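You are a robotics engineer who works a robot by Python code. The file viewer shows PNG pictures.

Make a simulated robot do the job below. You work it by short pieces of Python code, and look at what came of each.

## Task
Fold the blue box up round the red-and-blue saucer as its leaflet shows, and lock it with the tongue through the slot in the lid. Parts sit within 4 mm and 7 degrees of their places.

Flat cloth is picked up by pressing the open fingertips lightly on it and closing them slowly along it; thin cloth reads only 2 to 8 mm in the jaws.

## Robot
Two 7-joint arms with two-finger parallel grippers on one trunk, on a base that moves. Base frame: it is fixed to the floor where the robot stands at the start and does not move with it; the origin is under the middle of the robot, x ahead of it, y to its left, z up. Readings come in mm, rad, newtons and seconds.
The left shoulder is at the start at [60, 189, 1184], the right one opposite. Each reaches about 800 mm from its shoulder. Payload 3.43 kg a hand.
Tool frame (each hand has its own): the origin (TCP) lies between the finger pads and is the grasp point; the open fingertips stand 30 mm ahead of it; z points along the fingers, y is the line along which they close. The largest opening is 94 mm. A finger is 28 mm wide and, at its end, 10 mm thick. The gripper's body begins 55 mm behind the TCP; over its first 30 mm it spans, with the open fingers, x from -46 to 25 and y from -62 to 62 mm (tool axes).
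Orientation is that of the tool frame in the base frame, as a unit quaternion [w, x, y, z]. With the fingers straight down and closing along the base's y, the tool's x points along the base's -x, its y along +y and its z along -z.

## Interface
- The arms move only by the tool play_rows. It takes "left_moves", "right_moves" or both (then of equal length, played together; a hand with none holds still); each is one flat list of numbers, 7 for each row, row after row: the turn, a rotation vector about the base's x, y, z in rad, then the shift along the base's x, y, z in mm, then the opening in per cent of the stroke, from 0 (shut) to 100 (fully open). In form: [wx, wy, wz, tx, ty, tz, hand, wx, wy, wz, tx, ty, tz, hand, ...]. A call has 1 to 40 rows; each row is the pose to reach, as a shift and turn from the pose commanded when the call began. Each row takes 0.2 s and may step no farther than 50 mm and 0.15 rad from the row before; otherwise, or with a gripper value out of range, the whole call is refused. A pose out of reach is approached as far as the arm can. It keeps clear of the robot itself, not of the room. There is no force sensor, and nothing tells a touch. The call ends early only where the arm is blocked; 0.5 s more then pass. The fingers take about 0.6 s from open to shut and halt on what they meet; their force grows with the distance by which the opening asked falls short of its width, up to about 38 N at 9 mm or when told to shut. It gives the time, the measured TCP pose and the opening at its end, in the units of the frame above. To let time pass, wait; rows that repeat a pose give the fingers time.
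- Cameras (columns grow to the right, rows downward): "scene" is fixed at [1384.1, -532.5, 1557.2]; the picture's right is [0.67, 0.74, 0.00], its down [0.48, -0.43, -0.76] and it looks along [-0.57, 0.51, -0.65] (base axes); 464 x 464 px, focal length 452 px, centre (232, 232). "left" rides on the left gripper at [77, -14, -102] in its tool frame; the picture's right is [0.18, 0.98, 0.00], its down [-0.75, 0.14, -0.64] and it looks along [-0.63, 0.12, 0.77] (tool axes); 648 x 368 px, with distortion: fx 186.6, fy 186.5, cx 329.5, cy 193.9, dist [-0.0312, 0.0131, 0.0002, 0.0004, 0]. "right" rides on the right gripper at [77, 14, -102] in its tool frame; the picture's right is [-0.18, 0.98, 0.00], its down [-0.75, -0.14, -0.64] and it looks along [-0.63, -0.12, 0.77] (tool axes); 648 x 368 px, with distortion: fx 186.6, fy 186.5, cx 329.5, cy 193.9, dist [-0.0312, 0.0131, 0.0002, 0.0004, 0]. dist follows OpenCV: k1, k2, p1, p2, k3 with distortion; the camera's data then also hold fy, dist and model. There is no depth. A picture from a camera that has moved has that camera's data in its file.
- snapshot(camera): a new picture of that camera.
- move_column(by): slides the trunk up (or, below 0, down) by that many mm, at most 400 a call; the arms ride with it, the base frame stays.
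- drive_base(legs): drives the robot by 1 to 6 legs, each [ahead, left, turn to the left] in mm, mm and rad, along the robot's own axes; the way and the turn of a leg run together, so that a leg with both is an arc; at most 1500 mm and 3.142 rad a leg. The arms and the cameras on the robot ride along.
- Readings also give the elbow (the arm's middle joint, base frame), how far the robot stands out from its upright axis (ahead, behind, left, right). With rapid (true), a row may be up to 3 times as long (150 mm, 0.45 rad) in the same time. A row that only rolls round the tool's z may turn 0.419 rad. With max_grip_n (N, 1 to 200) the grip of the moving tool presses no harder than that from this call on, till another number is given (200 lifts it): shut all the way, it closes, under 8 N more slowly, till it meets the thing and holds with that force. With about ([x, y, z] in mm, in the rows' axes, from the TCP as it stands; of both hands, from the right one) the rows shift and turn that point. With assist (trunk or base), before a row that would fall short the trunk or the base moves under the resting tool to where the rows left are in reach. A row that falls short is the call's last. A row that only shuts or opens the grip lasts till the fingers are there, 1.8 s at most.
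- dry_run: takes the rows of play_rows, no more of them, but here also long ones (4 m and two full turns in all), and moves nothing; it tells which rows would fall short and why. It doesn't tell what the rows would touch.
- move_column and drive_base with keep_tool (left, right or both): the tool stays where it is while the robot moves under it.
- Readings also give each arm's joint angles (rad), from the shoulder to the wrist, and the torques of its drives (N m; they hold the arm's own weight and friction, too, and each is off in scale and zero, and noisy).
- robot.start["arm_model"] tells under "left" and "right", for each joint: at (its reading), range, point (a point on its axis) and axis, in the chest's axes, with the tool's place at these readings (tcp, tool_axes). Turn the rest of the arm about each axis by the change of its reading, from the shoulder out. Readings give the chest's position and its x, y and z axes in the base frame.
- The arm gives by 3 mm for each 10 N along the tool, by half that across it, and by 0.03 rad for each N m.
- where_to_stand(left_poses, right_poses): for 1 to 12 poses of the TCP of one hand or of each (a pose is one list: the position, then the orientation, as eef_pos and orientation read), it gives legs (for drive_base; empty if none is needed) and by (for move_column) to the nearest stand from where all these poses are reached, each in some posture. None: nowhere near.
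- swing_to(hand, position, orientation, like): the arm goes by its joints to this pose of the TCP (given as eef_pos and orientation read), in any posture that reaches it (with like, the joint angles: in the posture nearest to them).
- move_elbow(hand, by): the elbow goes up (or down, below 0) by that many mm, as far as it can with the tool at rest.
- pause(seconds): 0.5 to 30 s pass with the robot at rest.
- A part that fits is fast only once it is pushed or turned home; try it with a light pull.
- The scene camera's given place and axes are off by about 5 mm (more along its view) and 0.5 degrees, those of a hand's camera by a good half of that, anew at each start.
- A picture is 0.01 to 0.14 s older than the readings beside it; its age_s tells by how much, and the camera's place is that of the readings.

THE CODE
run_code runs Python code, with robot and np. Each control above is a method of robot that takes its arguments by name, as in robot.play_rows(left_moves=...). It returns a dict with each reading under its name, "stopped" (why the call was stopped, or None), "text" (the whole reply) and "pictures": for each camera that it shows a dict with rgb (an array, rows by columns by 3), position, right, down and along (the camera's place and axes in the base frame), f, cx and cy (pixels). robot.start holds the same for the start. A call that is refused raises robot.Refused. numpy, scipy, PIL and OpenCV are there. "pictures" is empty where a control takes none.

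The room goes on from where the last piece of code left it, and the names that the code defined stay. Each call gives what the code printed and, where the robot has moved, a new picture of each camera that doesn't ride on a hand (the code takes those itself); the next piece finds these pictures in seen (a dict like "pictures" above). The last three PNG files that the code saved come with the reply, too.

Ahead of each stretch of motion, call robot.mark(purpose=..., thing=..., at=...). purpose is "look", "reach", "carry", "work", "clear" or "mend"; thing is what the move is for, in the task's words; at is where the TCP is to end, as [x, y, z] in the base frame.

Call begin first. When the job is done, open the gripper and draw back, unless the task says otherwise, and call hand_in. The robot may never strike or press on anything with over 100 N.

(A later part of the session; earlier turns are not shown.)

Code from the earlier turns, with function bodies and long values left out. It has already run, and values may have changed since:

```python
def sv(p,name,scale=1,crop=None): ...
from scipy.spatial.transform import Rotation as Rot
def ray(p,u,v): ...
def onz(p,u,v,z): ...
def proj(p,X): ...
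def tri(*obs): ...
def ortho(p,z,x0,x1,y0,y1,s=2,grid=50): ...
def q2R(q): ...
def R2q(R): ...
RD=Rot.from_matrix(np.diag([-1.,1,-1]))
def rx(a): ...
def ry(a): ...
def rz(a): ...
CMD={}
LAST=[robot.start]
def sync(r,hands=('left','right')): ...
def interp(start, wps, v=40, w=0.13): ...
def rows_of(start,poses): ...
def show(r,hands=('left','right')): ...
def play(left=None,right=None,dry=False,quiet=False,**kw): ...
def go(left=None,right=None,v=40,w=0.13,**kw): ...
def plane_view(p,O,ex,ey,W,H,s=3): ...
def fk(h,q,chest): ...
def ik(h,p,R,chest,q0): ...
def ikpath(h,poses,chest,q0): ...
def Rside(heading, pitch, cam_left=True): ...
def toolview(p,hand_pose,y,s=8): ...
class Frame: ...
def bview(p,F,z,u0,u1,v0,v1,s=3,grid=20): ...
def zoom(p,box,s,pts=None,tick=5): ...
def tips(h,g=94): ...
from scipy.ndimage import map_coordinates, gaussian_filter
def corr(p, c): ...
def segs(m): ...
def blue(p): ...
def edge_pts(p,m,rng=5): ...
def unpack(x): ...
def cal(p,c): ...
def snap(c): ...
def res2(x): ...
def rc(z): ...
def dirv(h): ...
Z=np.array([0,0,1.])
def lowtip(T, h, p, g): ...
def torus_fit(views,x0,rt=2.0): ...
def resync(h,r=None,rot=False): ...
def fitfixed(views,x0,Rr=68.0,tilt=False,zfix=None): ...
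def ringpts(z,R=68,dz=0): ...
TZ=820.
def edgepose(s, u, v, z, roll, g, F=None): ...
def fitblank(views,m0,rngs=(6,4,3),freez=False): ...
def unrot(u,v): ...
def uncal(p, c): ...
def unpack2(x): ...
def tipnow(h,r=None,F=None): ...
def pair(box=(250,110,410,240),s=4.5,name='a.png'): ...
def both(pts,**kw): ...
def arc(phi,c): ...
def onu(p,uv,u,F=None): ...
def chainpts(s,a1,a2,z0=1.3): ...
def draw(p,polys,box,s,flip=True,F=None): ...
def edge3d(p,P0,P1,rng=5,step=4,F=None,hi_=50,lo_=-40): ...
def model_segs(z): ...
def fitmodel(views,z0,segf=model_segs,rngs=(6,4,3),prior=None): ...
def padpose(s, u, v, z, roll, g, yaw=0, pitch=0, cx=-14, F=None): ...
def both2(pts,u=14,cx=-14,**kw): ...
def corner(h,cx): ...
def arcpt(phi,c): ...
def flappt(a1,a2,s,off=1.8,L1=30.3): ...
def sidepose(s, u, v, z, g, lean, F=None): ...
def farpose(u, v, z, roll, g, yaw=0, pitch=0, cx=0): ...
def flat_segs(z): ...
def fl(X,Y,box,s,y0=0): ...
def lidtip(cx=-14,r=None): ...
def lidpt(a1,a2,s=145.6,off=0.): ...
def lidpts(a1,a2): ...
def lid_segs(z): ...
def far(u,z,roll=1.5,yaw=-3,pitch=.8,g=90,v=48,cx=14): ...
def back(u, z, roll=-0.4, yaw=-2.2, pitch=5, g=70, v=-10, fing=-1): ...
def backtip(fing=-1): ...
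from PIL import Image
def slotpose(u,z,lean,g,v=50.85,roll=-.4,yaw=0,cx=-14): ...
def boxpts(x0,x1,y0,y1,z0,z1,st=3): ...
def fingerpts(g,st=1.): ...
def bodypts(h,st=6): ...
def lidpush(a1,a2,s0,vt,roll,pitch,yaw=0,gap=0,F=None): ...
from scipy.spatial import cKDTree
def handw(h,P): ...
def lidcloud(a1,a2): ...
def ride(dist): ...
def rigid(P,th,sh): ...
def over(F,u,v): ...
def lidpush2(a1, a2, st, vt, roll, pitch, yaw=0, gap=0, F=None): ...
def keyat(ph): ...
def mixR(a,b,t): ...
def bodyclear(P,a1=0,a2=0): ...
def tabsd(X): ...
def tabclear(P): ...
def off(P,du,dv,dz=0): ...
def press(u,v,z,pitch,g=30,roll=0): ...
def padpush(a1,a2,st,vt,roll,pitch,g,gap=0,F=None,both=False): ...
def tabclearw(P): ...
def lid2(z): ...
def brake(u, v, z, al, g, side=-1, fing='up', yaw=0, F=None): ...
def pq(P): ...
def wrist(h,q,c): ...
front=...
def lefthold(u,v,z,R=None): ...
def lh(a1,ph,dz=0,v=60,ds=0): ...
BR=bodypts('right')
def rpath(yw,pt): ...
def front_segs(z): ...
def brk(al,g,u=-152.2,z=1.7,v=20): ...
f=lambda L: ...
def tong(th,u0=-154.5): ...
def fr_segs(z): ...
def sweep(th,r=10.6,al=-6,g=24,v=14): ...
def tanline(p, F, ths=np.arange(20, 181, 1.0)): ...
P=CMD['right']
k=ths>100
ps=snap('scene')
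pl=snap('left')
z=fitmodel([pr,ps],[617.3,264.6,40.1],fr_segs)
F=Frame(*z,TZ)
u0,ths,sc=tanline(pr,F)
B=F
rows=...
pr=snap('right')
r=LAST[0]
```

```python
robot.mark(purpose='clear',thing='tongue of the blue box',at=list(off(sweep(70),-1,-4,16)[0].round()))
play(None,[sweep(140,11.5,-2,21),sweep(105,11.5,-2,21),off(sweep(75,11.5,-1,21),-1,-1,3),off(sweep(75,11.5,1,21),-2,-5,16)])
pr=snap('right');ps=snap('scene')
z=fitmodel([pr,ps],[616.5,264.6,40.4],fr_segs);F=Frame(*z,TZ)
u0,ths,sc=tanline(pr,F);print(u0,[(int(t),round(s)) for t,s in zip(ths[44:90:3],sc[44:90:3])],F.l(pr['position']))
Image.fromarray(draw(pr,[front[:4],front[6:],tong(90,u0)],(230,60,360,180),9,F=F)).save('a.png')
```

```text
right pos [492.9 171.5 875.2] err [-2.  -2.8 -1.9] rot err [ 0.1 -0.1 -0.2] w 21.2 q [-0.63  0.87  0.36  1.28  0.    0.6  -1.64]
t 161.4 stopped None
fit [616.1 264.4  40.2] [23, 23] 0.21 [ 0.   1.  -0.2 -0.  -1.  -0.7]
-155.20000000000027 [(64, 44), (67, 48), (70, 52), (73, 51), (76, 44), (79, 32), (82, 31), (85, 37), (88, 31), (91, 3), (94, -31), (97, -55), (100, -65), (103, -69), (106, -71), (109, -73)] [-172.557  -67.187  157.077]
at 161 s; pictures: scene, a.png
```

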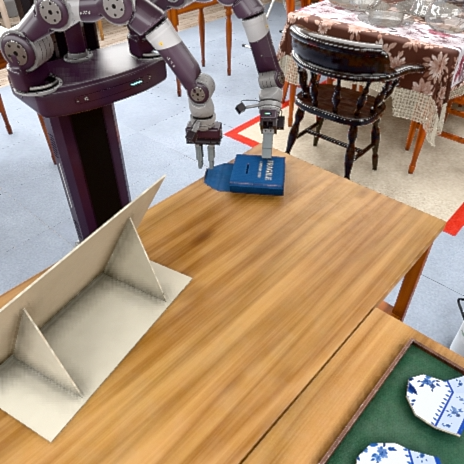

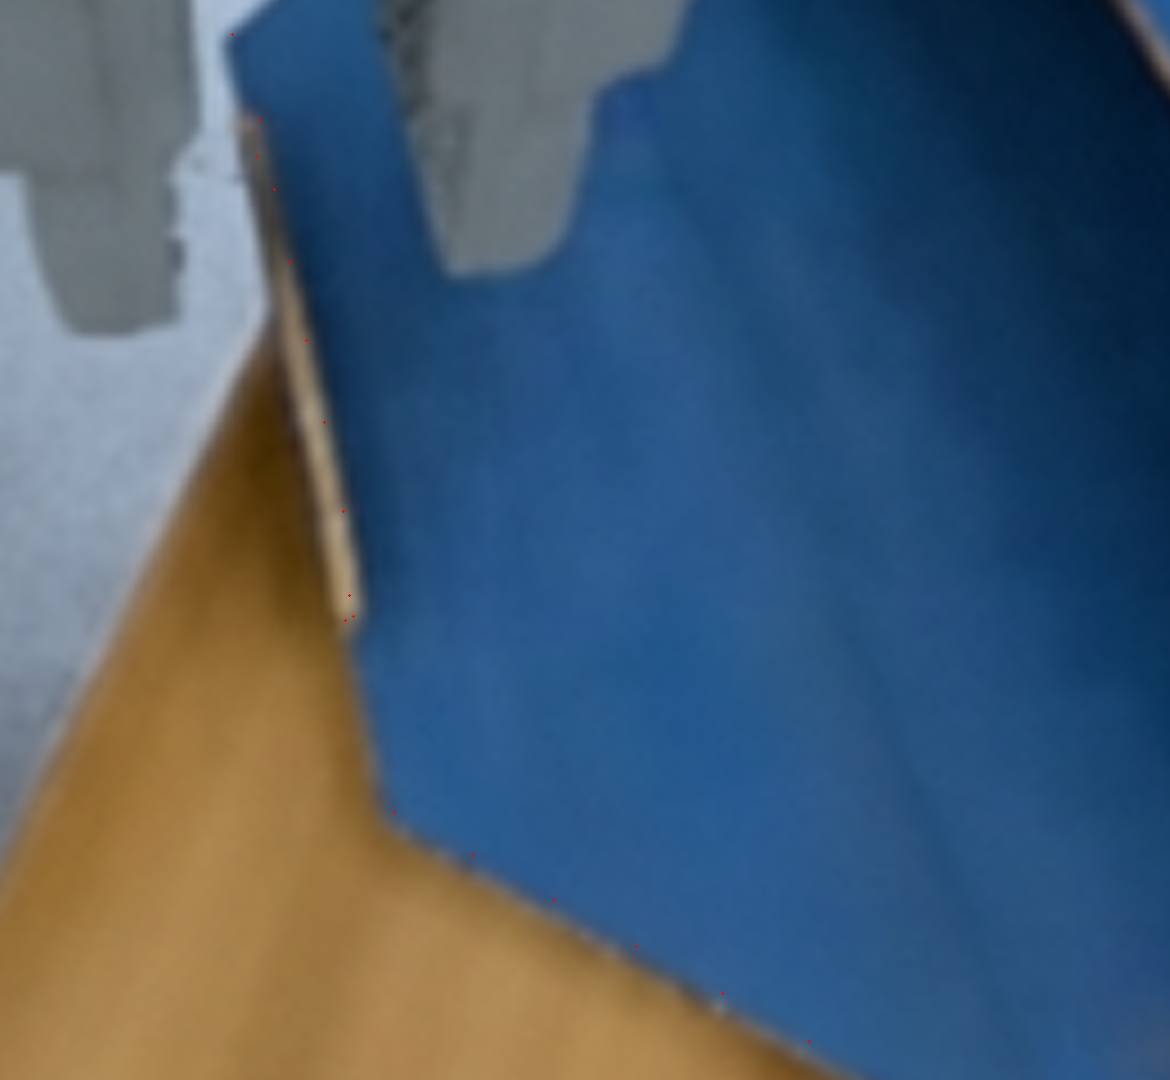

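```python
B=F;V_=B.R.apply([0,1,0]);U_=B.R.apply([1,0,0])
p_,R_,g_=CMD['right'];CMD['right']=(p_+np.array([-.4,-2.9,-1.4]),R_,g_)
W0=brake(-2,-110,18,40,0)
rows=interp(CMD['right'],[brake(-95,-85,42,24,6)+(42,.145),brake(-30,-110,26,38,0)+(40,.145),W0+(30,)])
push=[brake(-2,v,18+dz,40,0) for v,dz in ((-102,0),(-96,1.5),(-91,2.5),(-88.5,2.7))]
LT=cKDTree(handw('left',CMD['left']))
print([round(LT.query(handw('right',P))[0].min()) for P in rows+push],[round(B.l(handw('right',P))[:,2].min()) for P in rows+push])
d=play(None,rows+push,dry=True)
if 'every row' in d['text']:
    robot.mark(purpose='work',thing='right side wall of the blue box',at=list(push[-1][0].round()))
    play(None,rows+push)
    print(LAST[0]['right_joint torques'])
    pr=snap('right');ps=snap('scene');pl=snap('left')
    z=fitmodel([pl,ps],[616.1,264.4,40.2,92,88],lid_segs);F=Frame(*z[:3],TZ)
    pol=[lidpts(90,90),chainpts(-1,90,90),front[6:]]
    Image.fromarray(draw(pr,pol,(220,0,520,230),4.5,F=F)).save('a.png')
    Image.fromarray(draw(ps,pol,(175,125,300,210),11,flip=False,F=F)).save('c.png')
```

```text
[81, 100, 120, 122, 128, 123, 115, 109, 104, 102] [28, 31, 35, 27, 20, 12, 12, 13, 14, 14]
every row is in reach
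right pos [658.6 181.6 864. ] err [ 1.3 -1.6  0.7] rot err [ 0.  -0.5  0.2] w 0.0 q [-0.43  0.9   0.92  0.5   0.92  0.21 -2.69]
t 163.8 stopped None
[-1.85, -16.99, -10.19, -4.82, 0.42, 0.35, 0.08]
fit [613.7 267.9  42.1  92.6  87.7] [31, 50] 0.14 [-0.2 -0.1  0.2  0.2  0.1 -0. ]
at 164 s; pictures: scene, a.png, c.png
```

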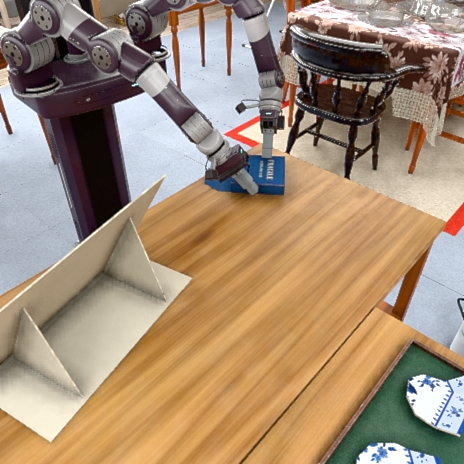

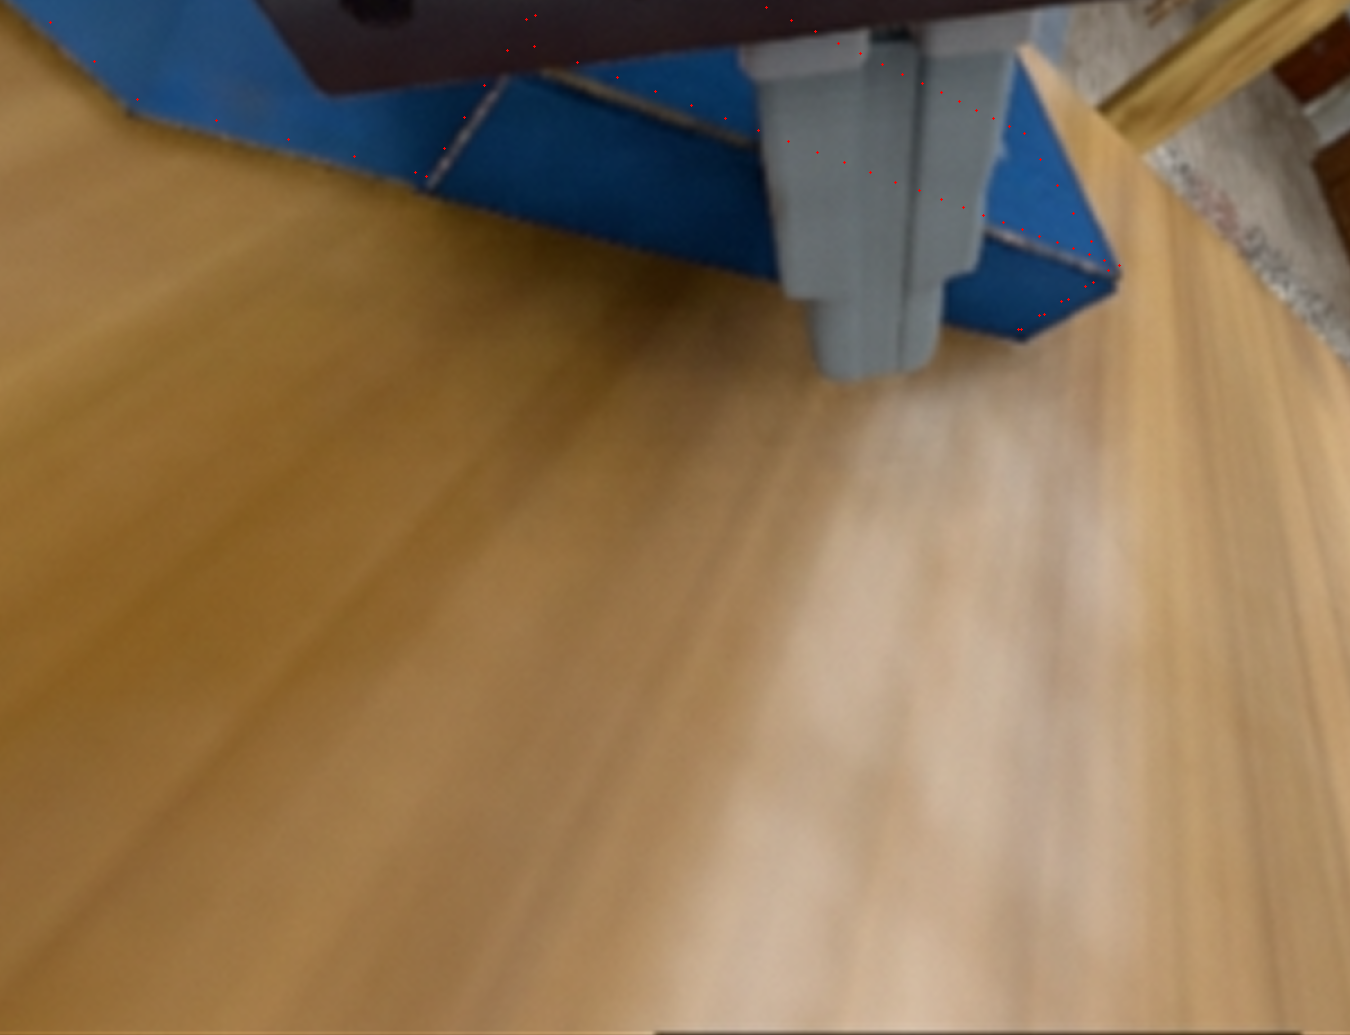

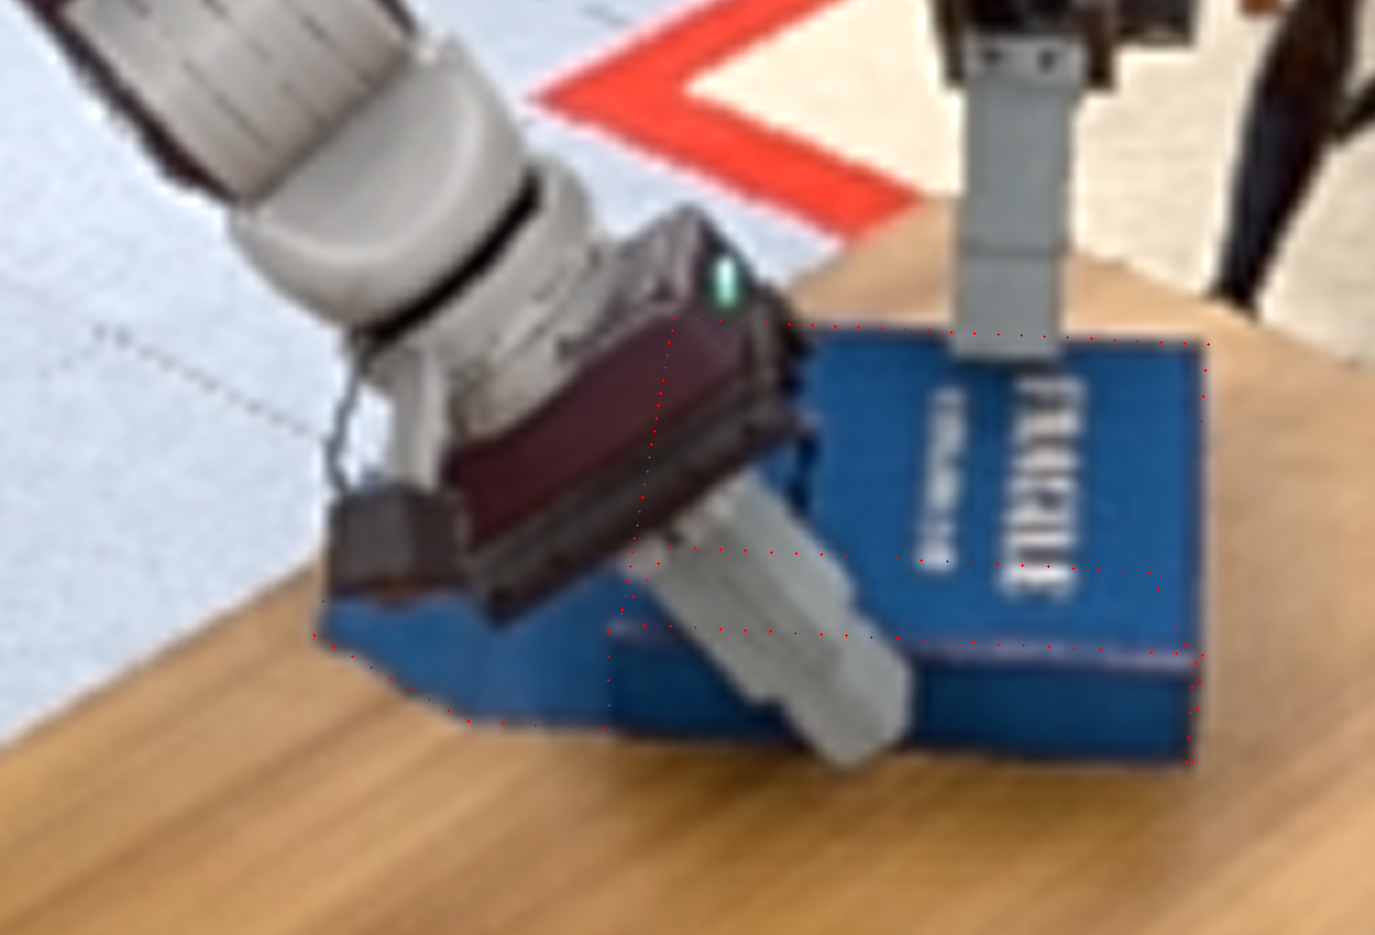

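```python
B=F;V_=B.R.apply([0,1,0]);U_=B.R.apply([1,0,0])
rows=[off(CMD['right'],-1,-7,0)]
rows+=interp(rows[-1],[brake(-75,-100,34,48,0)+(28,.1)])
robot.mark(purpose='clear',thing='right side wall of the blue box',at=list(rows[-1][0].round()))
play(None,rows)
pr=snap('right');ps=snap('scene');pl=snap('left')
z=fitmodel([pl,ps],[613.7,267.9,42.1,92,88],lid_segs);F=Frame(*z[:3],TZ)
pol=[lidpts(*z[3:5]),chainpts(-1,90,90),front[6:]]
Image.fromarray(draw(pr,pol,(230,80,450,230),6,F=F)).save('a.png')
Image.fromarray(draw(ps,pol,(175,125,300,210),11,flip=False,F=F)).save('c.png')
Image.fromarray(draw(pl,[lidpts(*z[3:5]),chainpts(1,90,90),front[:3]],(170,0,480,220),4.5,F=F)).save('b.png')
```

```text
right pos [618.8 138.9 872.3] err [ 9.9 10.2 -1.4] rot err [-1.3  1.9 -0.5] w 0.0 q [-0.35  0.6   1.6   0.07  1.21  0.28 -3.02]
t 165.1 stopped None
fit [613.8 266.7  42.3  91.9  88.4] [35, 51] 0.15 [-0.4 -0.1  0.4  0.4  0.1 -0.2]
at 165 s; pictures: scene, a.png, c.png, b.png
```

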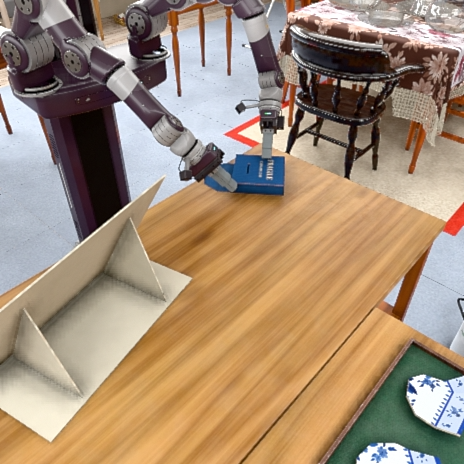

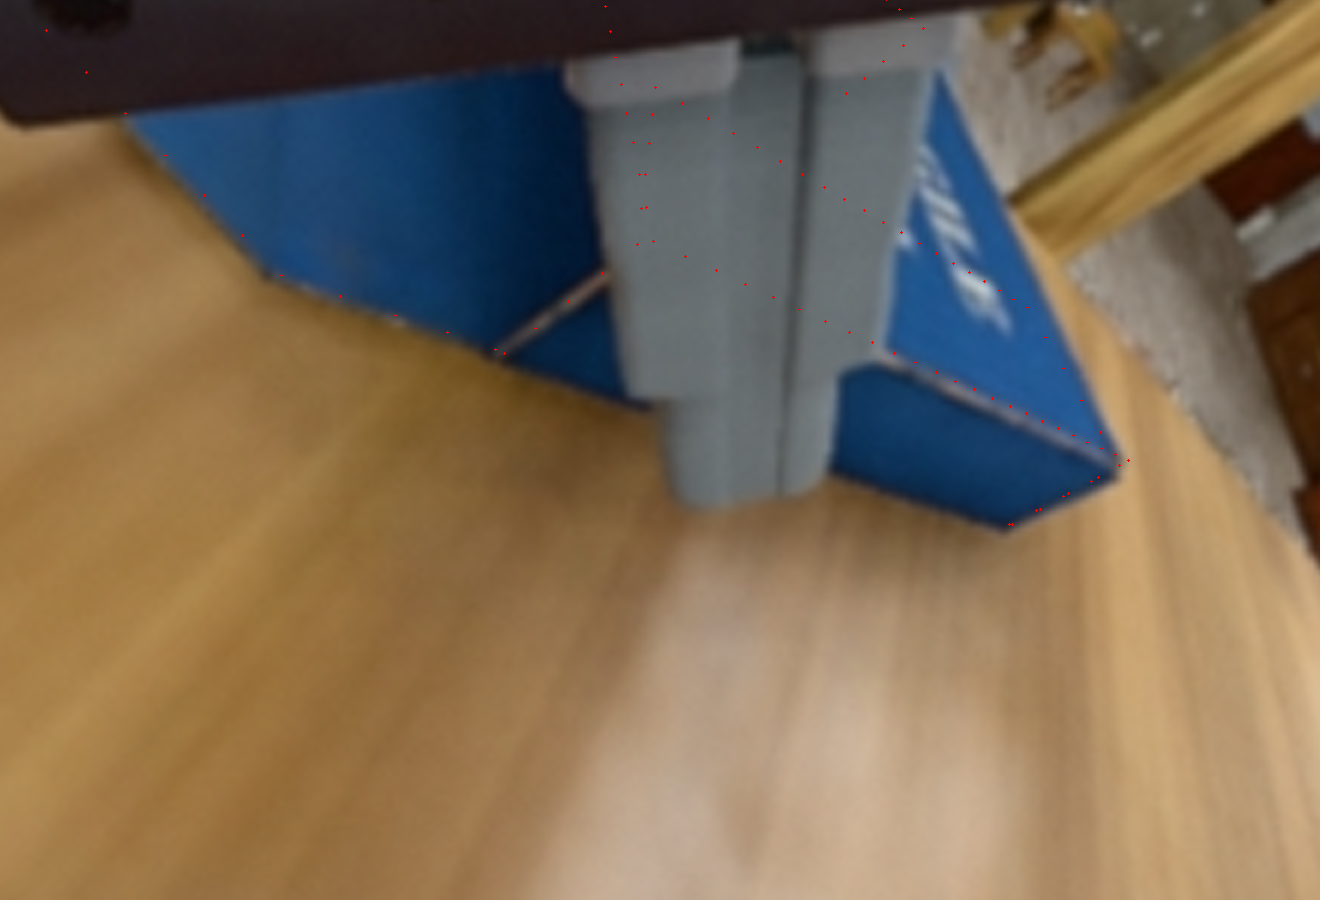

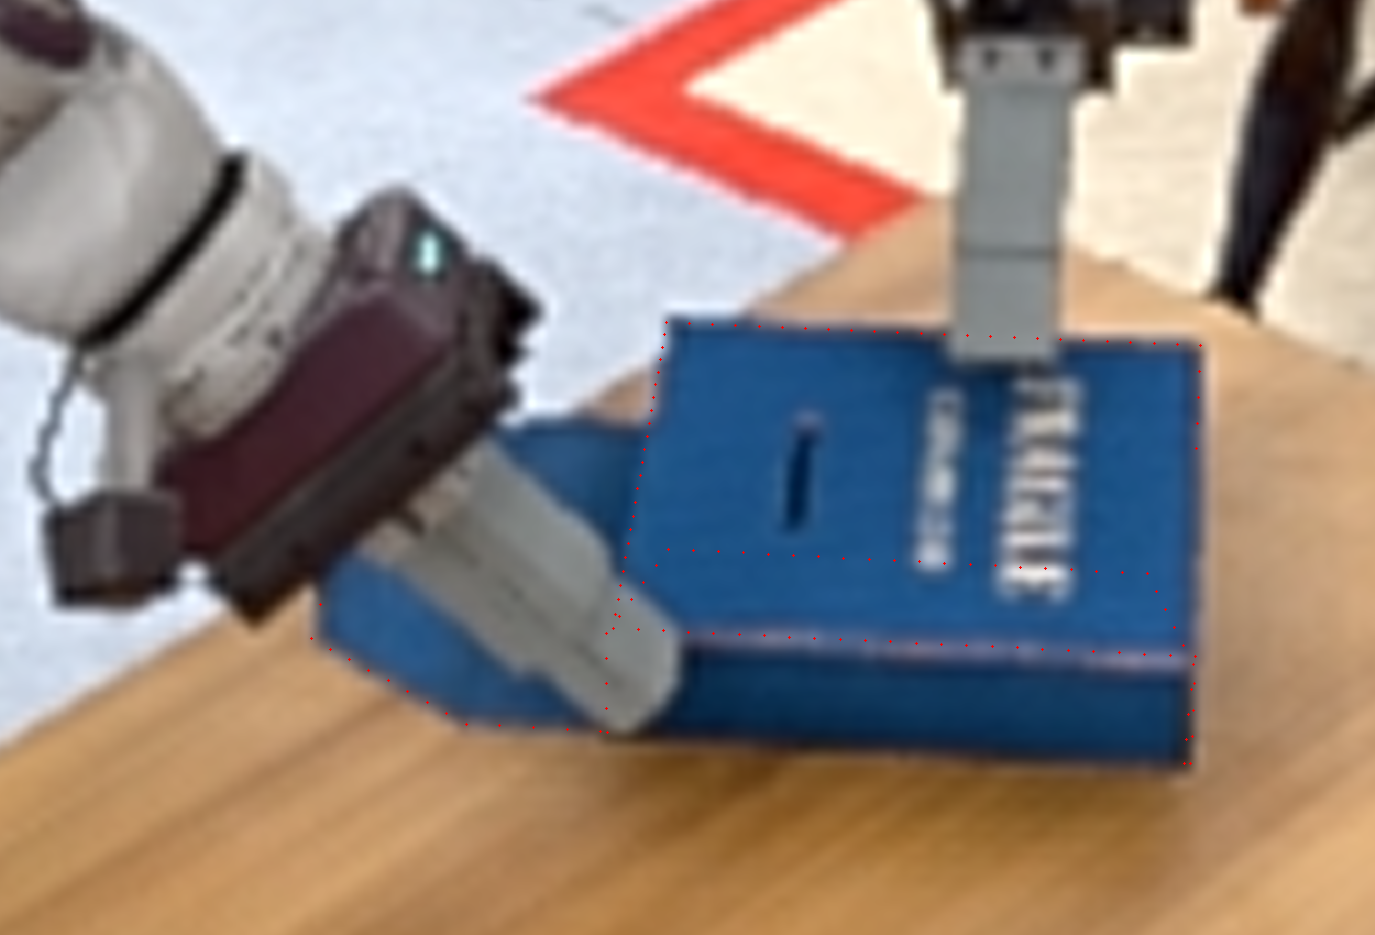

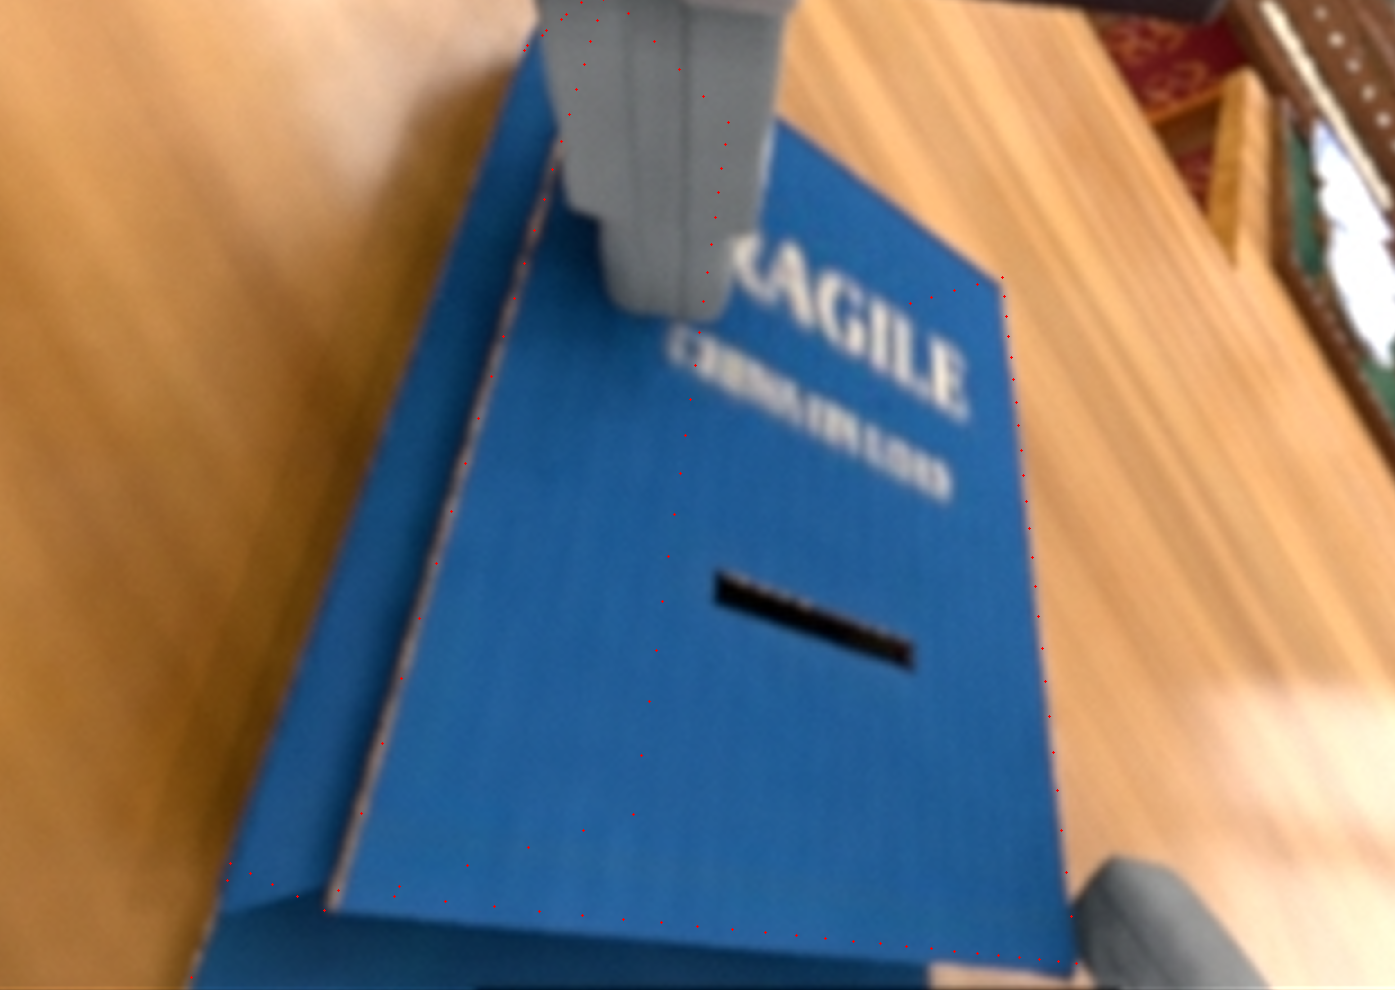

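```python
resync('right',rot=True)
B=F;V_=B.R.apply([0,1,0]);U_=B.R.apply([1,0,0])
r=LAST[0];ch=tuple(r['chest position'])+(np.degrees(0.0115),);qr=np.array(r['right_joint angles'])
# near table edge from the right camera's picture at the tongue
NA,NB=np.array([512-.112*100,100,TZ]),np.array([512-.112*300,300,TZ])
def nearclear(P):
    X=P[0]+P[1].apply(np.vstack([fingerpts(P[2],2),BR]));t=(NB-NA)/np.linalg.norm(NB-NA);n=np.array([-t[1],t[0],0])
    sd=(X-NA)@n-2.5;zz=X[:,2]-TZ
    return np.where((sd>0)&(zz>0),np.hypot(sd,zz),np.maximum(sd,zz)).min()
def fpt(a1,a2,s,o=.75):
    a,p=np.radians(a1),np.radians(a1+a2)
    return -75-34.6*np.cos(a)-s*np.cos(p)-o*np.sin(p),.6+34.6*np.sin(a)+s*np.sin(p)-o*np.cos(p)
def flappush(a1,a2,st,v,al,yaw,g=24,gap=0):
    Rl=rz(yaw)*ry(-al)*rz(90)*RD;FP=fingerpts(g,1.5);FP=FP[FP[:,1]>=g/2];ref=np.array([0,g/2,29.5])
    p=np.radians(a1+a2);n=np.array([-np.sin(p),0,-np.cos(p)]);e=np.array([-np.cos(p),0,np.sin(p)])
    X=Rl.apply(FP-ref);s=X@e+st;m=(s<=44.9)&(np.abs(X[:,1]+v)<=74.7-s*(34.7/44.9))
    d=np.where(m,X@n,1e9);k=d<d.min()+.15
    u,z=fpt(a1,a2,st,.75+gap-d.min());T=np.array([u,v,z])
    return (B.w(T-Rl.apply(ref)),B.R*Rl,g),T,FP[k].mean(0),s[k].mean()
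P=flappush(0,0,35,32,62,-28);print(P[1:],nearclear(P[0]),B.l(brake(-150,20,0,60,24,fing='low')[0]+brake(-150,20,0,60,24,fing='low')[1].apply([0,12,29.5])))
for st,v,yaw in ((35,32,-28),(36,34,-30),(36,36,-35),(37,33,-22),(38,36,-22)):
    P=flappush(0,0,st,v,62,yaw,gap=2.5);q,e=ik('right',P[0][0],P[0][1],ch,np.array([-.7,.6,1.,1.5,0,-1.,-1.5]));print(st,v,yaw,P[1].round(1),P[2].round(),round(P[3]),round(nearclear(P[0]),1),q.round(2),round(e,1),wrist('right',q,ch)[0])
pre=flappush(0,0,36,34,62,-30,gap=2.5)[0];pre=(pre[0]-rz(-30).apply(U_)*26+Z*8,pre[1],24)
tgt=(pre[0]+Z*55,pre[1],24)
qt,e=ik('right',tgt[0],tgt[1],ch,np.array([-.7,.6,1.,1.5,0,-1.,-1.5]));print(qt.round(2),e)
for t in np.linspace(0,1,9):
    p_,R_,_=fk('right',qr+(qt-qr)*t,ch);X=B.l(p_+R_.apply(np.vstack([fingerpts(0,4),BR])));print(round(t,2),B.l(p_+R_.apply([0,0,29.5])).round(),'lowest',X[:,2].min().round())
```

```text
(array([-144.6  ,   32.   ,   -6.239]), array([-2.211, 12.   , 16.529]), np.float64(44.07404532110284)) 0.5863372117087695 [-150.   20.    0.]
35 32 -28 [-144.6   32.    -8.7] [-2. 12. 17.] 44 0.6 [-0.95  0.84  0.91  1.36  0.72 -1.06 -1.6 ] 0.0 [ 241.   64. -225.]
36 34 -30 [-145.6   34.    -8.1] [-1. 12. 18.] 44 3.1 [-0.97  0.85  0.9   1.36  0.78 -1.05 -1.61] 0.0 [ 237.   71. -224.]
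36 36 -35 [-145.6   36.    -7.4] [ 1. 12. 19.] 44 5.4 [-1.01  0.88  0.84  1.34  0.93 -1.03 -1.64] 0.0 [ 233.   90. -223.]
37 33 -22 [-146.6   33.    -7.4] [-4. 12. 19.] 44 1.4 [-0.89  0.8   0.97  1.38  0.55 -1.08 -1.57] 0.0 [ 245.   43. -223.]
38 36 -22 [-147.6   36.    -6.7] [-1. 12. 21.] 45 3.9 [-0.91  0.8   0.97  1.38  0.56 -1.08 -1.57] 0.0 [ 242.   44. -223.]
[-1.03  0.59  0.92  1.58  0.85 -1.05 -1.61] 0.0024744247144698967
0.0 [-62. -98.  34.] lowest 27.0
0.12 [-70. -81.   9.] lowest 2.0
0.25 [-82. -65.  -7.] lowest -13.0
0.38 [-96. -50. -14.] lowest -21.0
0.5 [-110.  -35.  -12.] lowest -20.0
0.62 [-124.  -19.   -2.] lowest -10.0
0.75 [-137.   -0.   15.] lowest 6.0
0.88 [-150.   20.   38.] lowest 29.0
1.0 [-163.   44.   66.] lowest 50.0
at 165 s; pictures: none, as the robot has not moved
```

```python
FK=np.array([ # a1,a2,st,v,al,yaw
 (0,0,36,34,62,-30),(8,4,36,34,62,-29),(20,7,36,33,62,-24),(35,10,36,32,60,-16),(52,13,36,31,56,-8),(68,17,36,30,50,0),(79,26,36,29,44,0),(83,42,36,28,36,0),(84,58,36,28,28,0),(84.5,70,36,28,23,0),(85,78,36,28,22,0)],float)
def fkey(ph):
    f=FK[:,0]+FK[:,1];return [np.interp(ph,f,FK[:,i]) for i in range(6)]
Hk=flappush(*fkey(0),gap=2.5)[0]
pre=(Hk[0]-rz(-30).apply(U_)*20+Z*1,Hk[1],24)
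p0,R0_,_=CMD['right']
m1=(B.w(-135,-45,72),mixR(R0_,Hk[1],.45),12);m2=(pre[0]+Z*36,mixR(R0_,Hk[1],.95),24)
rowsR=interp(CMD['right'],[m1+(36,.14),m2+(36,.14),pre+(20,)])
pL,RL,_=CMD['left'];piv=pL+RL.apply([14,10,29.5])
rowsL=[(piv-(Rot.from_rotvec(-U_*np.radians(a))*RL).apply([14,10,29.5]),Rot.from_rotvec(-U_*np.radians(a))*RL,0) for a in np.linspace(1.5,12,8)]
print('left piv',B.l(piv),B.l(rowsL[-1][0]-rowsL[-1][1].apply([0,0,100])))
LT=cKDTree(handw('left',rowsL[-1]))
fold=[flappush(*fkey(ph)) for ph in (0,12,27,45,65,85,105,125,142,154.5,163)]
for P in fold: print(P[1].round(1),P[2].round(),round(P[3]),'table',round(nearclear(P[0]),1),'left',round(LT.query(handw('right',P[0]))[0].min()))
print([round(nearclear(P)) for P in rowsR])
d=play(rowsL,rowsR+[Hk]+[P[0] for P in fold],dry=True)
```

```text
left piv [ 7.204 54.522 32.795] [ 21.756 152.989 117.405]
[-145.6   34.    -5.6] [-1. 12. 18.] 44 table 3.1 left 95
[-145.3   34.     8.9] [-4. 12. 20.] 42 table 6.5 left 91
[-141.2   33.    25.6] [-14.  12.  26.] 34 table 16.9 left 89
[-131.3   32.    43.4] [-14.  12.  30.] 33 table 34.8 left 87
[-113.8   31.    59.4] [-14.  12.  30.] 35 table 51.1 left 80
[-91.8  30.   68.5] [-0. 12. 30.] 36 table 60.8 left 73
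[-73.   29.   69.5] [-0. 12. 30.] 36 table 62.6 left 63
[-59.2  28.   64.9] [-0. 12. 30.] 36 table 59.0 left 46
[-50.7  28.   57.8] [-0. 12. 30.] 36 table 53.1 left 32
[-46.1  28.   51.2] [ 0. 13. 30.] 35 table 47.3 left 19
[-44.1  28.   47.1] [-0. 21. 30.] 27 table 43.4 left 14
[30, 36, 41, 36, 31, 26, 34, 25, 18]
right hand would fall short: row 1, 2, 3, 4, 5, 6, 7, 8, 9, 10, 11, 12, 13, 14, 15, 16, 19 (row 1: joint 3, 4, 7 at its end (1 is at the shoulder); short by 19.0 mm and 0.07 rad; another posture of the arm reaches the last pose; with assist the robot looks for a place from which the rows are in reach)
at 165 s; pictures: scene
```

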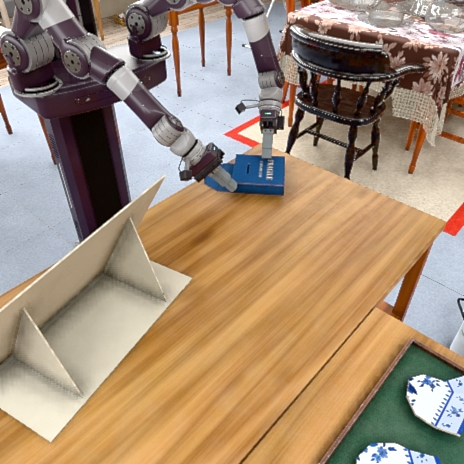

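```python
HP=np.vstack([fingerpts(0,4),BR])
def swingcheck(qa,qb):
    lo=1e9;bx=1e9;lf=1e9;tips=[]
    for t in np.linspace(0,1,13):
        p_,R_,_=fk('right',qa+(qb-qa)*t,ch);X=B.l(p_+R_.apply(HP));lo=min(lo,X[:,2].min())
        d=np.linalg.norm(np.maximum(np.abs(X-[0,0,0])-[76,77,36],0),axis=1).min();bx=min(bx,d);lf=min(lf,LT.query(B.w(X))[0].min());tips.append(B.l(p_+R_.apply([0,0,29.5])))
    return round(lo),round(bx),round(lf),round(np.linalg.norm(np.diff(tips,axis=0),axis=1).sum())
for (u,v,z,al,yaw) in ((-110,-70,70,48,-5),(-130,-45,75,52,-12),(-130,-45,95,52,-12),(-150,0,85,56,-20)):
    P=brake(u,v,z,al,12,fing='low',yaw=yaw)
    for j4 in (.5,.9,1.3):
        q,e=ik('right',P[0],P[1],ch,np.array([-.5,.6,1.6-j4*.7,j4,.6,-.3,-2.]))
        print((u,v,z,al,yaw),q.round(2),round(e,1),swingcheck(qr,q))
```

```text
(-110, -70, 70, 48, -5) [-0.41  0.37  1.15  1.18 -0.44 -0.41 -1.32] 0.0 (11, 6, 141, 148)
(-110, -70, 70, 48, -5) [-0.41  0.47  0.94  1.36 -0.38 -0.48 -1.39] 0.0 (8, 6, 141, 157)
(-110, -70, 70, 48, -5) [-0.41  0.59  0.7   1.54 -0.33 -0.54 -1.44] 0.0 (4, 6, 141, 167)
(-130, -45, 75, 52, -12) [-0.52  0.1   1.56  1.01  0.01 -0.43 -1.58] 0.0 (17, 6, 141, 132)
(-130, -45, 75, 52, -12) [-0.52  0.27  1.23  1.3   0.01 -0.57 -1.57] 0.0 (9, 6, 141, 151)
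(-130, -45, 75, 52, -12) [-0.52  0.45  0.92  1.55  0.01 -0.68 -1.57] 0.0 (2, 6, 141, 168)
(-130, -45, 95, 52, -12) [-0.52  0.03  1.53  1.07  0.01 -0.4  -1.58] 0.0 (22, 6, 141, 136)
(-130, -45, 95, 52, -12) [-0.52  0.21  1.21  1.35  0.01 -0.53 -1.57] 0.0 (15, 6, 141, 153)
(-130, -45, 95, 52, -12) [-0.52  0.39  0.9   1.59  0.01 -0.64 -1.57] 0.0 (8, 6, 141, 169)
(-150, 0, 85, 56, -20) [-0.75 -0.01  1.63  1.1   0.56 -0.6  -1.84] 0.0 (20, 0, 120, 151)
(-150, 0, 85, 56, -20) [-0.75  0.17  1.33  1.35  0.48 -0.71 -1.73] 0.0 (10, 0, 120, 164)
(-150, 0, 85, 56, -20) [-0.75  0.36  1.02  1.59  0.42 -0.82 -1.65] 0.0 (0, 3, 120, 179)
at 165 s; pictures: none, as the robot has not moved
```

```python
P=brake(-130,-45,98,52,12,fing='low',yaw=-12)
q,e=ik('right',P[0],P[1],ch,np.array([-.52,0.05,1.48,1.12,0.,-.42,-1.58]));print(q.round(2),e,swingcheck(qr,q))
robot.mark(purpose='reach',thing='front flap of the blue box',at=list(Hk[0].round()))
try:
    r=robot.swing_to(hand='right',position=list(map(float,P[0])),orientation=list(map(float,R2q(P[1]))),like=list(map(float,q)));LAST[0]=r
    CMD['right']=(P[0],P[1],0);show(r)
    m2=(pre[0]+Z*40,mixR(P[1],Hk[1],.95),24)
    rowsR=interp(CMD['right'],[m2+(36,.14),pre+(20,)]);print([round(nearclear(P)) for P in rowsR])
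    d=play(rowsL,rowsR+[Hk]+[P[0] for P in fold],dry=True)
except robot.Refused as ex: print('refused',ex)
```

```text
[-0.52  0.05  1.48  1.12  0.01 -0.41 -1.58] 4.428711619644483e-05 (22, 6, 141, 139)
left pos [583.5 330.7 881.1] err [-1.2  0.8 -0.7] rot err [ 0.  -0.2  0.2] w 0.0 q [ 0.4   0.95  0.27  1.56 -1.67 -0.7   2.08]
right pos [532.6 135.8 942. ] err [ 1.6 -0.3  1.1] rot err [-0.2 -0.1 -0.1] w 0.0 q [-0.52 -0.05  1.68  0.93  0.02 -0.33 -1.59]
t 167.0 stopped None
[77, 59, 42, 37, 26, 18]
right hand would fall short: row 16, 17, 18 (row 16: the arm can't take that pose from this posture; short by 11.0 mm and 0.105 rad; another posture of the arm reaches the last pose; with assist the robot looks for a place from which the rows are in reach)
at 167 s; pictures: scene
```

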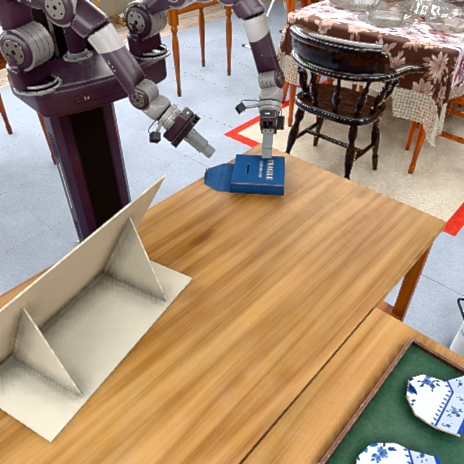

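```python
for yw in (-2,-3,-4):
    FK[5:,5]=yw
    fold=[flappush(*fkey(ph)) for ph in (0,6,14,24,35,46,57,68,79,90,101,112,122,132,141,148,154,159,163)]
    print(yw,end=' ');d=play(rowsL,rowsR+[Hk]+[P[0] for P in fold],dry=True)
    q,e=ik('right',fold[-1][0][0],fold[-1][0][1],ch,np.array([-.7,.9,.5,1.1,0,.3,-1.57]));print(q.round(2),round(e,1))
```

```text
-2 every row is in reach
[-0.67  0.93  0.41  1.01  0.02  0.41 -1.61] 0.0
-3 every row is in reach
[-0.67  0.93  0.41  1.01  0.    0.41 -1.57] 0.0
-4 every row is in reach
[-0.68  0.93  0.41  1.01 -0.02  0.41 -1.54] 0.0
at 167 s; pictures: scene
```

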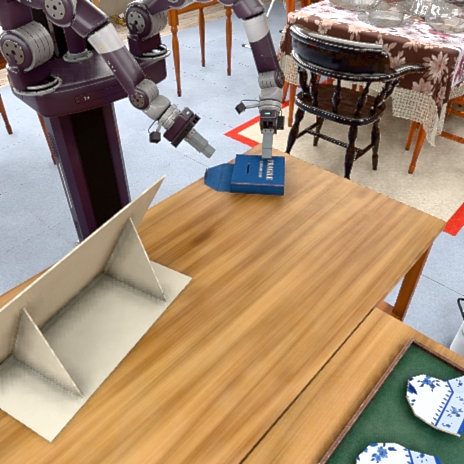

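```python
FK=np.array([ # a1,a2,st,v,al,yaw,g
 (0,0,36,34,62,-30,34),(8,4,36,34,62,-29,34),(20,7,36,33,62,-24,34),(35,10,36,32,60,-16,34),(52,13,36,31,56,-9,34),(68,17,36,30,50,-3.5,34),(79,26,36,29,44,-2.5,34),(83,42,36,28,36,-2.5,22),(84,58,36,28,28,-2.5,22),(84.5,70,36,28,23,-2.5,22),(85,78,36,28,22,-2.5,22)],float)
def fkey(ph):
    f=FK[:,0]+FK[:,1];return [np.interp(ph,f,FK[:,i]) for i in range(7)]
Hk=flappush(*fkey(0),gap=2.5)[0]
pre=(Hk[0]-rz(-30).apply(U_)*18+Z*.5,Hk[1],34)
m2=(pre[0]+Z*42-U_*4,mixR(CMD['right'][1],Hk[1],.95),34)
rowsR=interp(CMD['right'],[m2+(34,.14),(pre[0]+Z*10,pre[1],34,18),pre+(12,)])
TG=cKDTree(B.w(np.array([(-155,v,z) for v in np.linspace(-25,25,26) for z in np.linspace(0,15.6,9)])))
print([round(nearclear(P)) for P in rowsR+[Hk]],[round(TG.query(handw('right',P))[0].min()) for P in rowsR+[(.5*(pre[0]+Hk[0]),Hk[1],34),Hk]])
play(rowsL,rowsR)
pr=snap('right');ps=snap('scene');pl=snap('left')
z=fitmodel([pl,ps],[613.8,266.7,42.3,92,88],lid_segs);F=Frame(*z[:3],TZ)
tgt=B.l(Hk[0]+Hk[1].apply([[14,17,0],[14,17,29.5],[-14,17,29.5],[-14,17,0]]))
Image.fromarray(draw(pr,[front[:4],front[6:],tong(87),tgt,B.l(np.array([NA,NB]))],(230,40,430,220),6,F=B)).save('a.png')
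Image.fromarray(draw(pl,[lidpts(*z[3:5]),chainpts(1,90,90),front[:3]],(170,0,480,220),4.5,F=F)).save('b.png')
```

```text
[78, 60, 44, 39, 29, 21, 21, 3] [63, 45, 28, 25, 16, 14, 7, 10, 6]
left pos [580.9 335.1 879.1] err [0.  0.9 0.4] rot err [0.1 0.3 0.3] w 0.0 q [ 0.47  0.97  0.42  1.44 -1.56 -0.9   1.92]
right pos [447.1 185.9 839.4] err [-0.9 -0.4 -1.9] rot err [-0.2  0.   0.2] w 34.1 q [-1.01  0.6   1.43  0.92  0.89 -0.96 -1.74]
t 168.8 stopped None
fit [613.8 266.2  41.6  91.6  88.3] [50, 57] 0.16 [ 0.3 -0.1  0.4 -0.3  0.1  0.4]
at 169 s; pictures: scene, a.png, b.png
```

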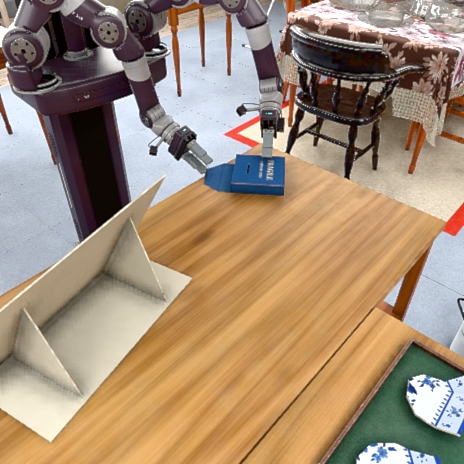

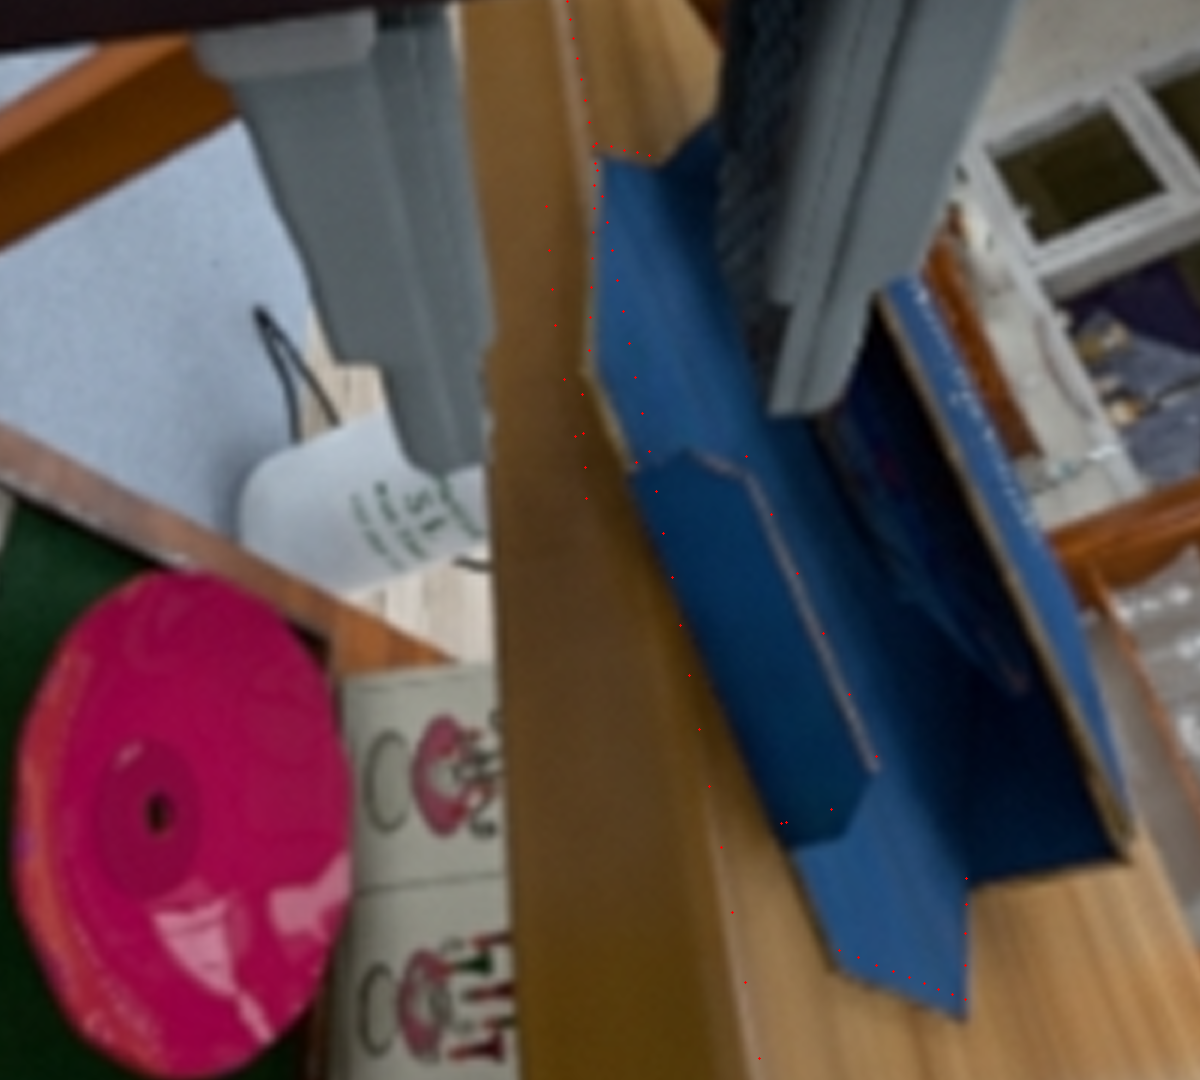

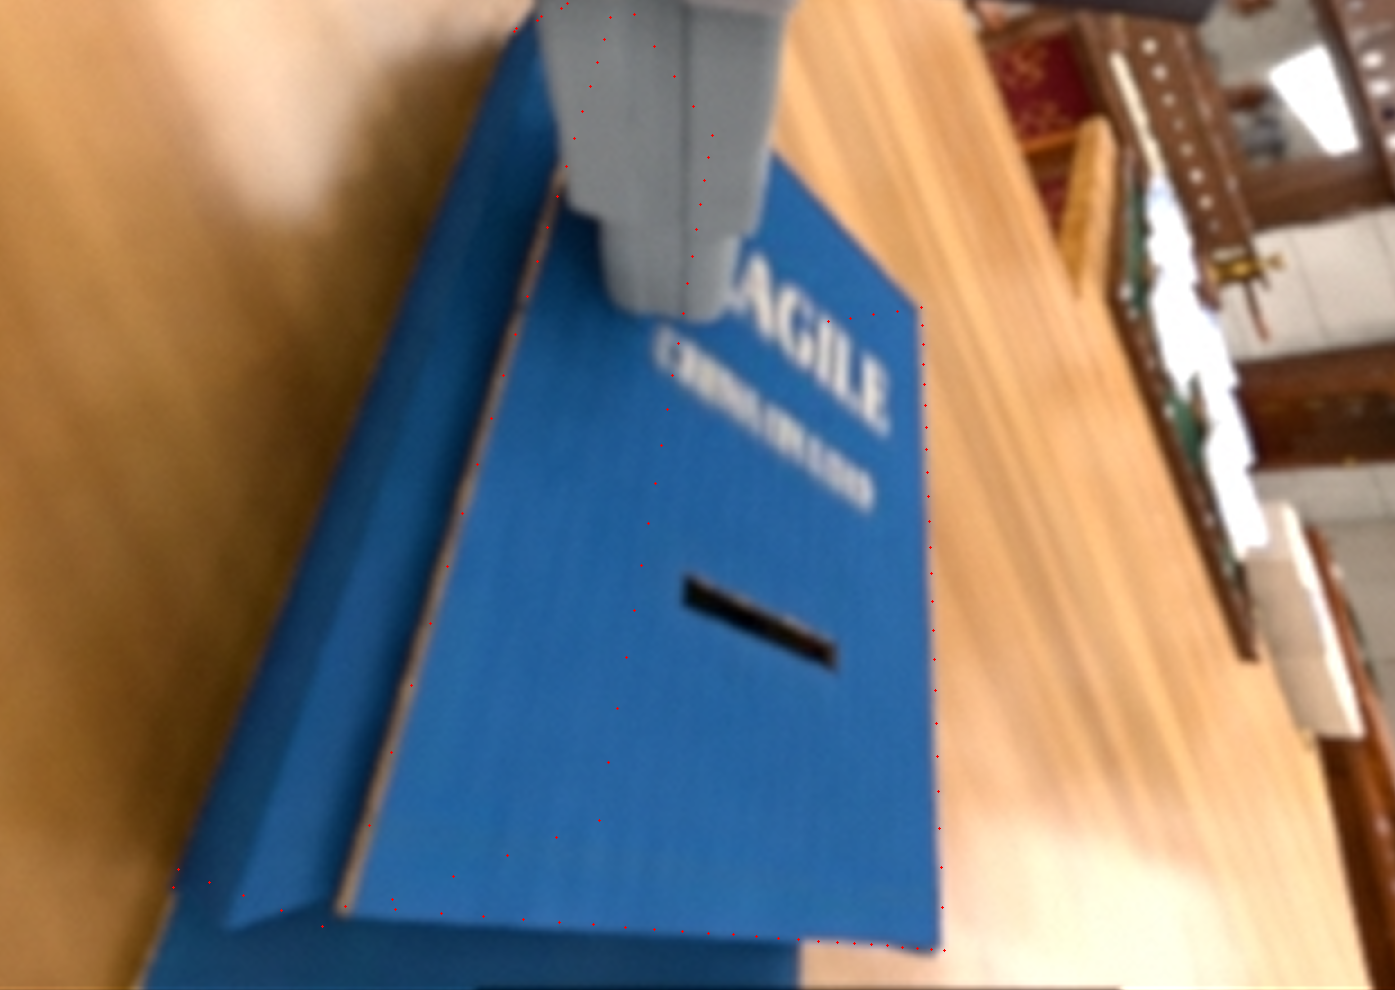

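```python
B=Frame(614.0,265.9,41.9,TZ);V_=B.R.apply([0,1,0]);U_=B.R.apply([1,0,0])
Hk=flappush(*fkey(0),gap=2.0)[0]
fold=[flappush(*fkey(ph))[0] for ph in (4,12,23,35,46,57,68,79,90,101,112,122,132,141)]
rows=[(.5*(CMD['right'][0]+Hk[0]),Hk[1],34),Hk]+fold
print(round(nearclear(Hk),1),max(np.linalg.norm((a[1]*b[1].inv()).as_rotvec()) for a,b in zip(rows,rows[1:])))
d=play(None,rows,dry=True)
if 'every row' in d['text']:
    robot.mark(purpose='work',thing='front wall and flap of the blue box',at=list(rows[-1][0].round()))
    play(None,rows)
    print(LAST[0]['right_joint torques'])
    pr=snap('right');ps=snap('scene');pl=snap('left')
    def frontpts(a1,a2,a3=87,o=0):
        p0=fpt(a1,0,0,o);p1=fpt(a1,a2,44.9,o);p=np.radians(a1+a2+a3);t=lambda s:(p1[0]-s*np.cos(p),p1[1]+s*np.sin(p))
        H=[(-75,74.7,.6),(p0[0],74.7,p0[1]),(p1[0],40,p1[1]),(p1[0],25.5,p1[1]),(t(7)[0],25.5,t(7)[1]),(t(15.1)[0],20,t(15.1)[1])]
        return np.array(H+[(u,-v,z) for u,v,z in H[::-1]])
    slot=[(-26.5,27,33.9),(-26.5,-27,33.9),(-32.5,-27,33.9),(-32.5,27,33.9),(-26.5,27,33.9)]
    pol=[frontpts(84,57),lidpts(91.6,88.3),slot]
    Image.fromarray(draw(pr,pol,(200,0,440,220),5)).save('a.png')
    Image.fromarray(draw(pl,pol,(210,0,480,220),5)).save('b.png')
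    Image.fromarray(draw(ps,pol,(185,115,300,205),11,flip=False)).save('c.png')
```

```text
3.5 0.08674954759073208
every row is in reach
right pos [553.9 249.3 909.2] err [ 0.2 -0.3 -0.5] rot err [0.1 0.3 0.2] w 22.2 q [-0.67  0.66  0.87  0.83  0.04  0.28 -1.62]
t 172.8 stopped None
[1.11, -14.44, -9.46, -3.86, -0.03, -0.66, 0.07]
at 173 s; pictures: scene, a.png, b.png, c.png
```

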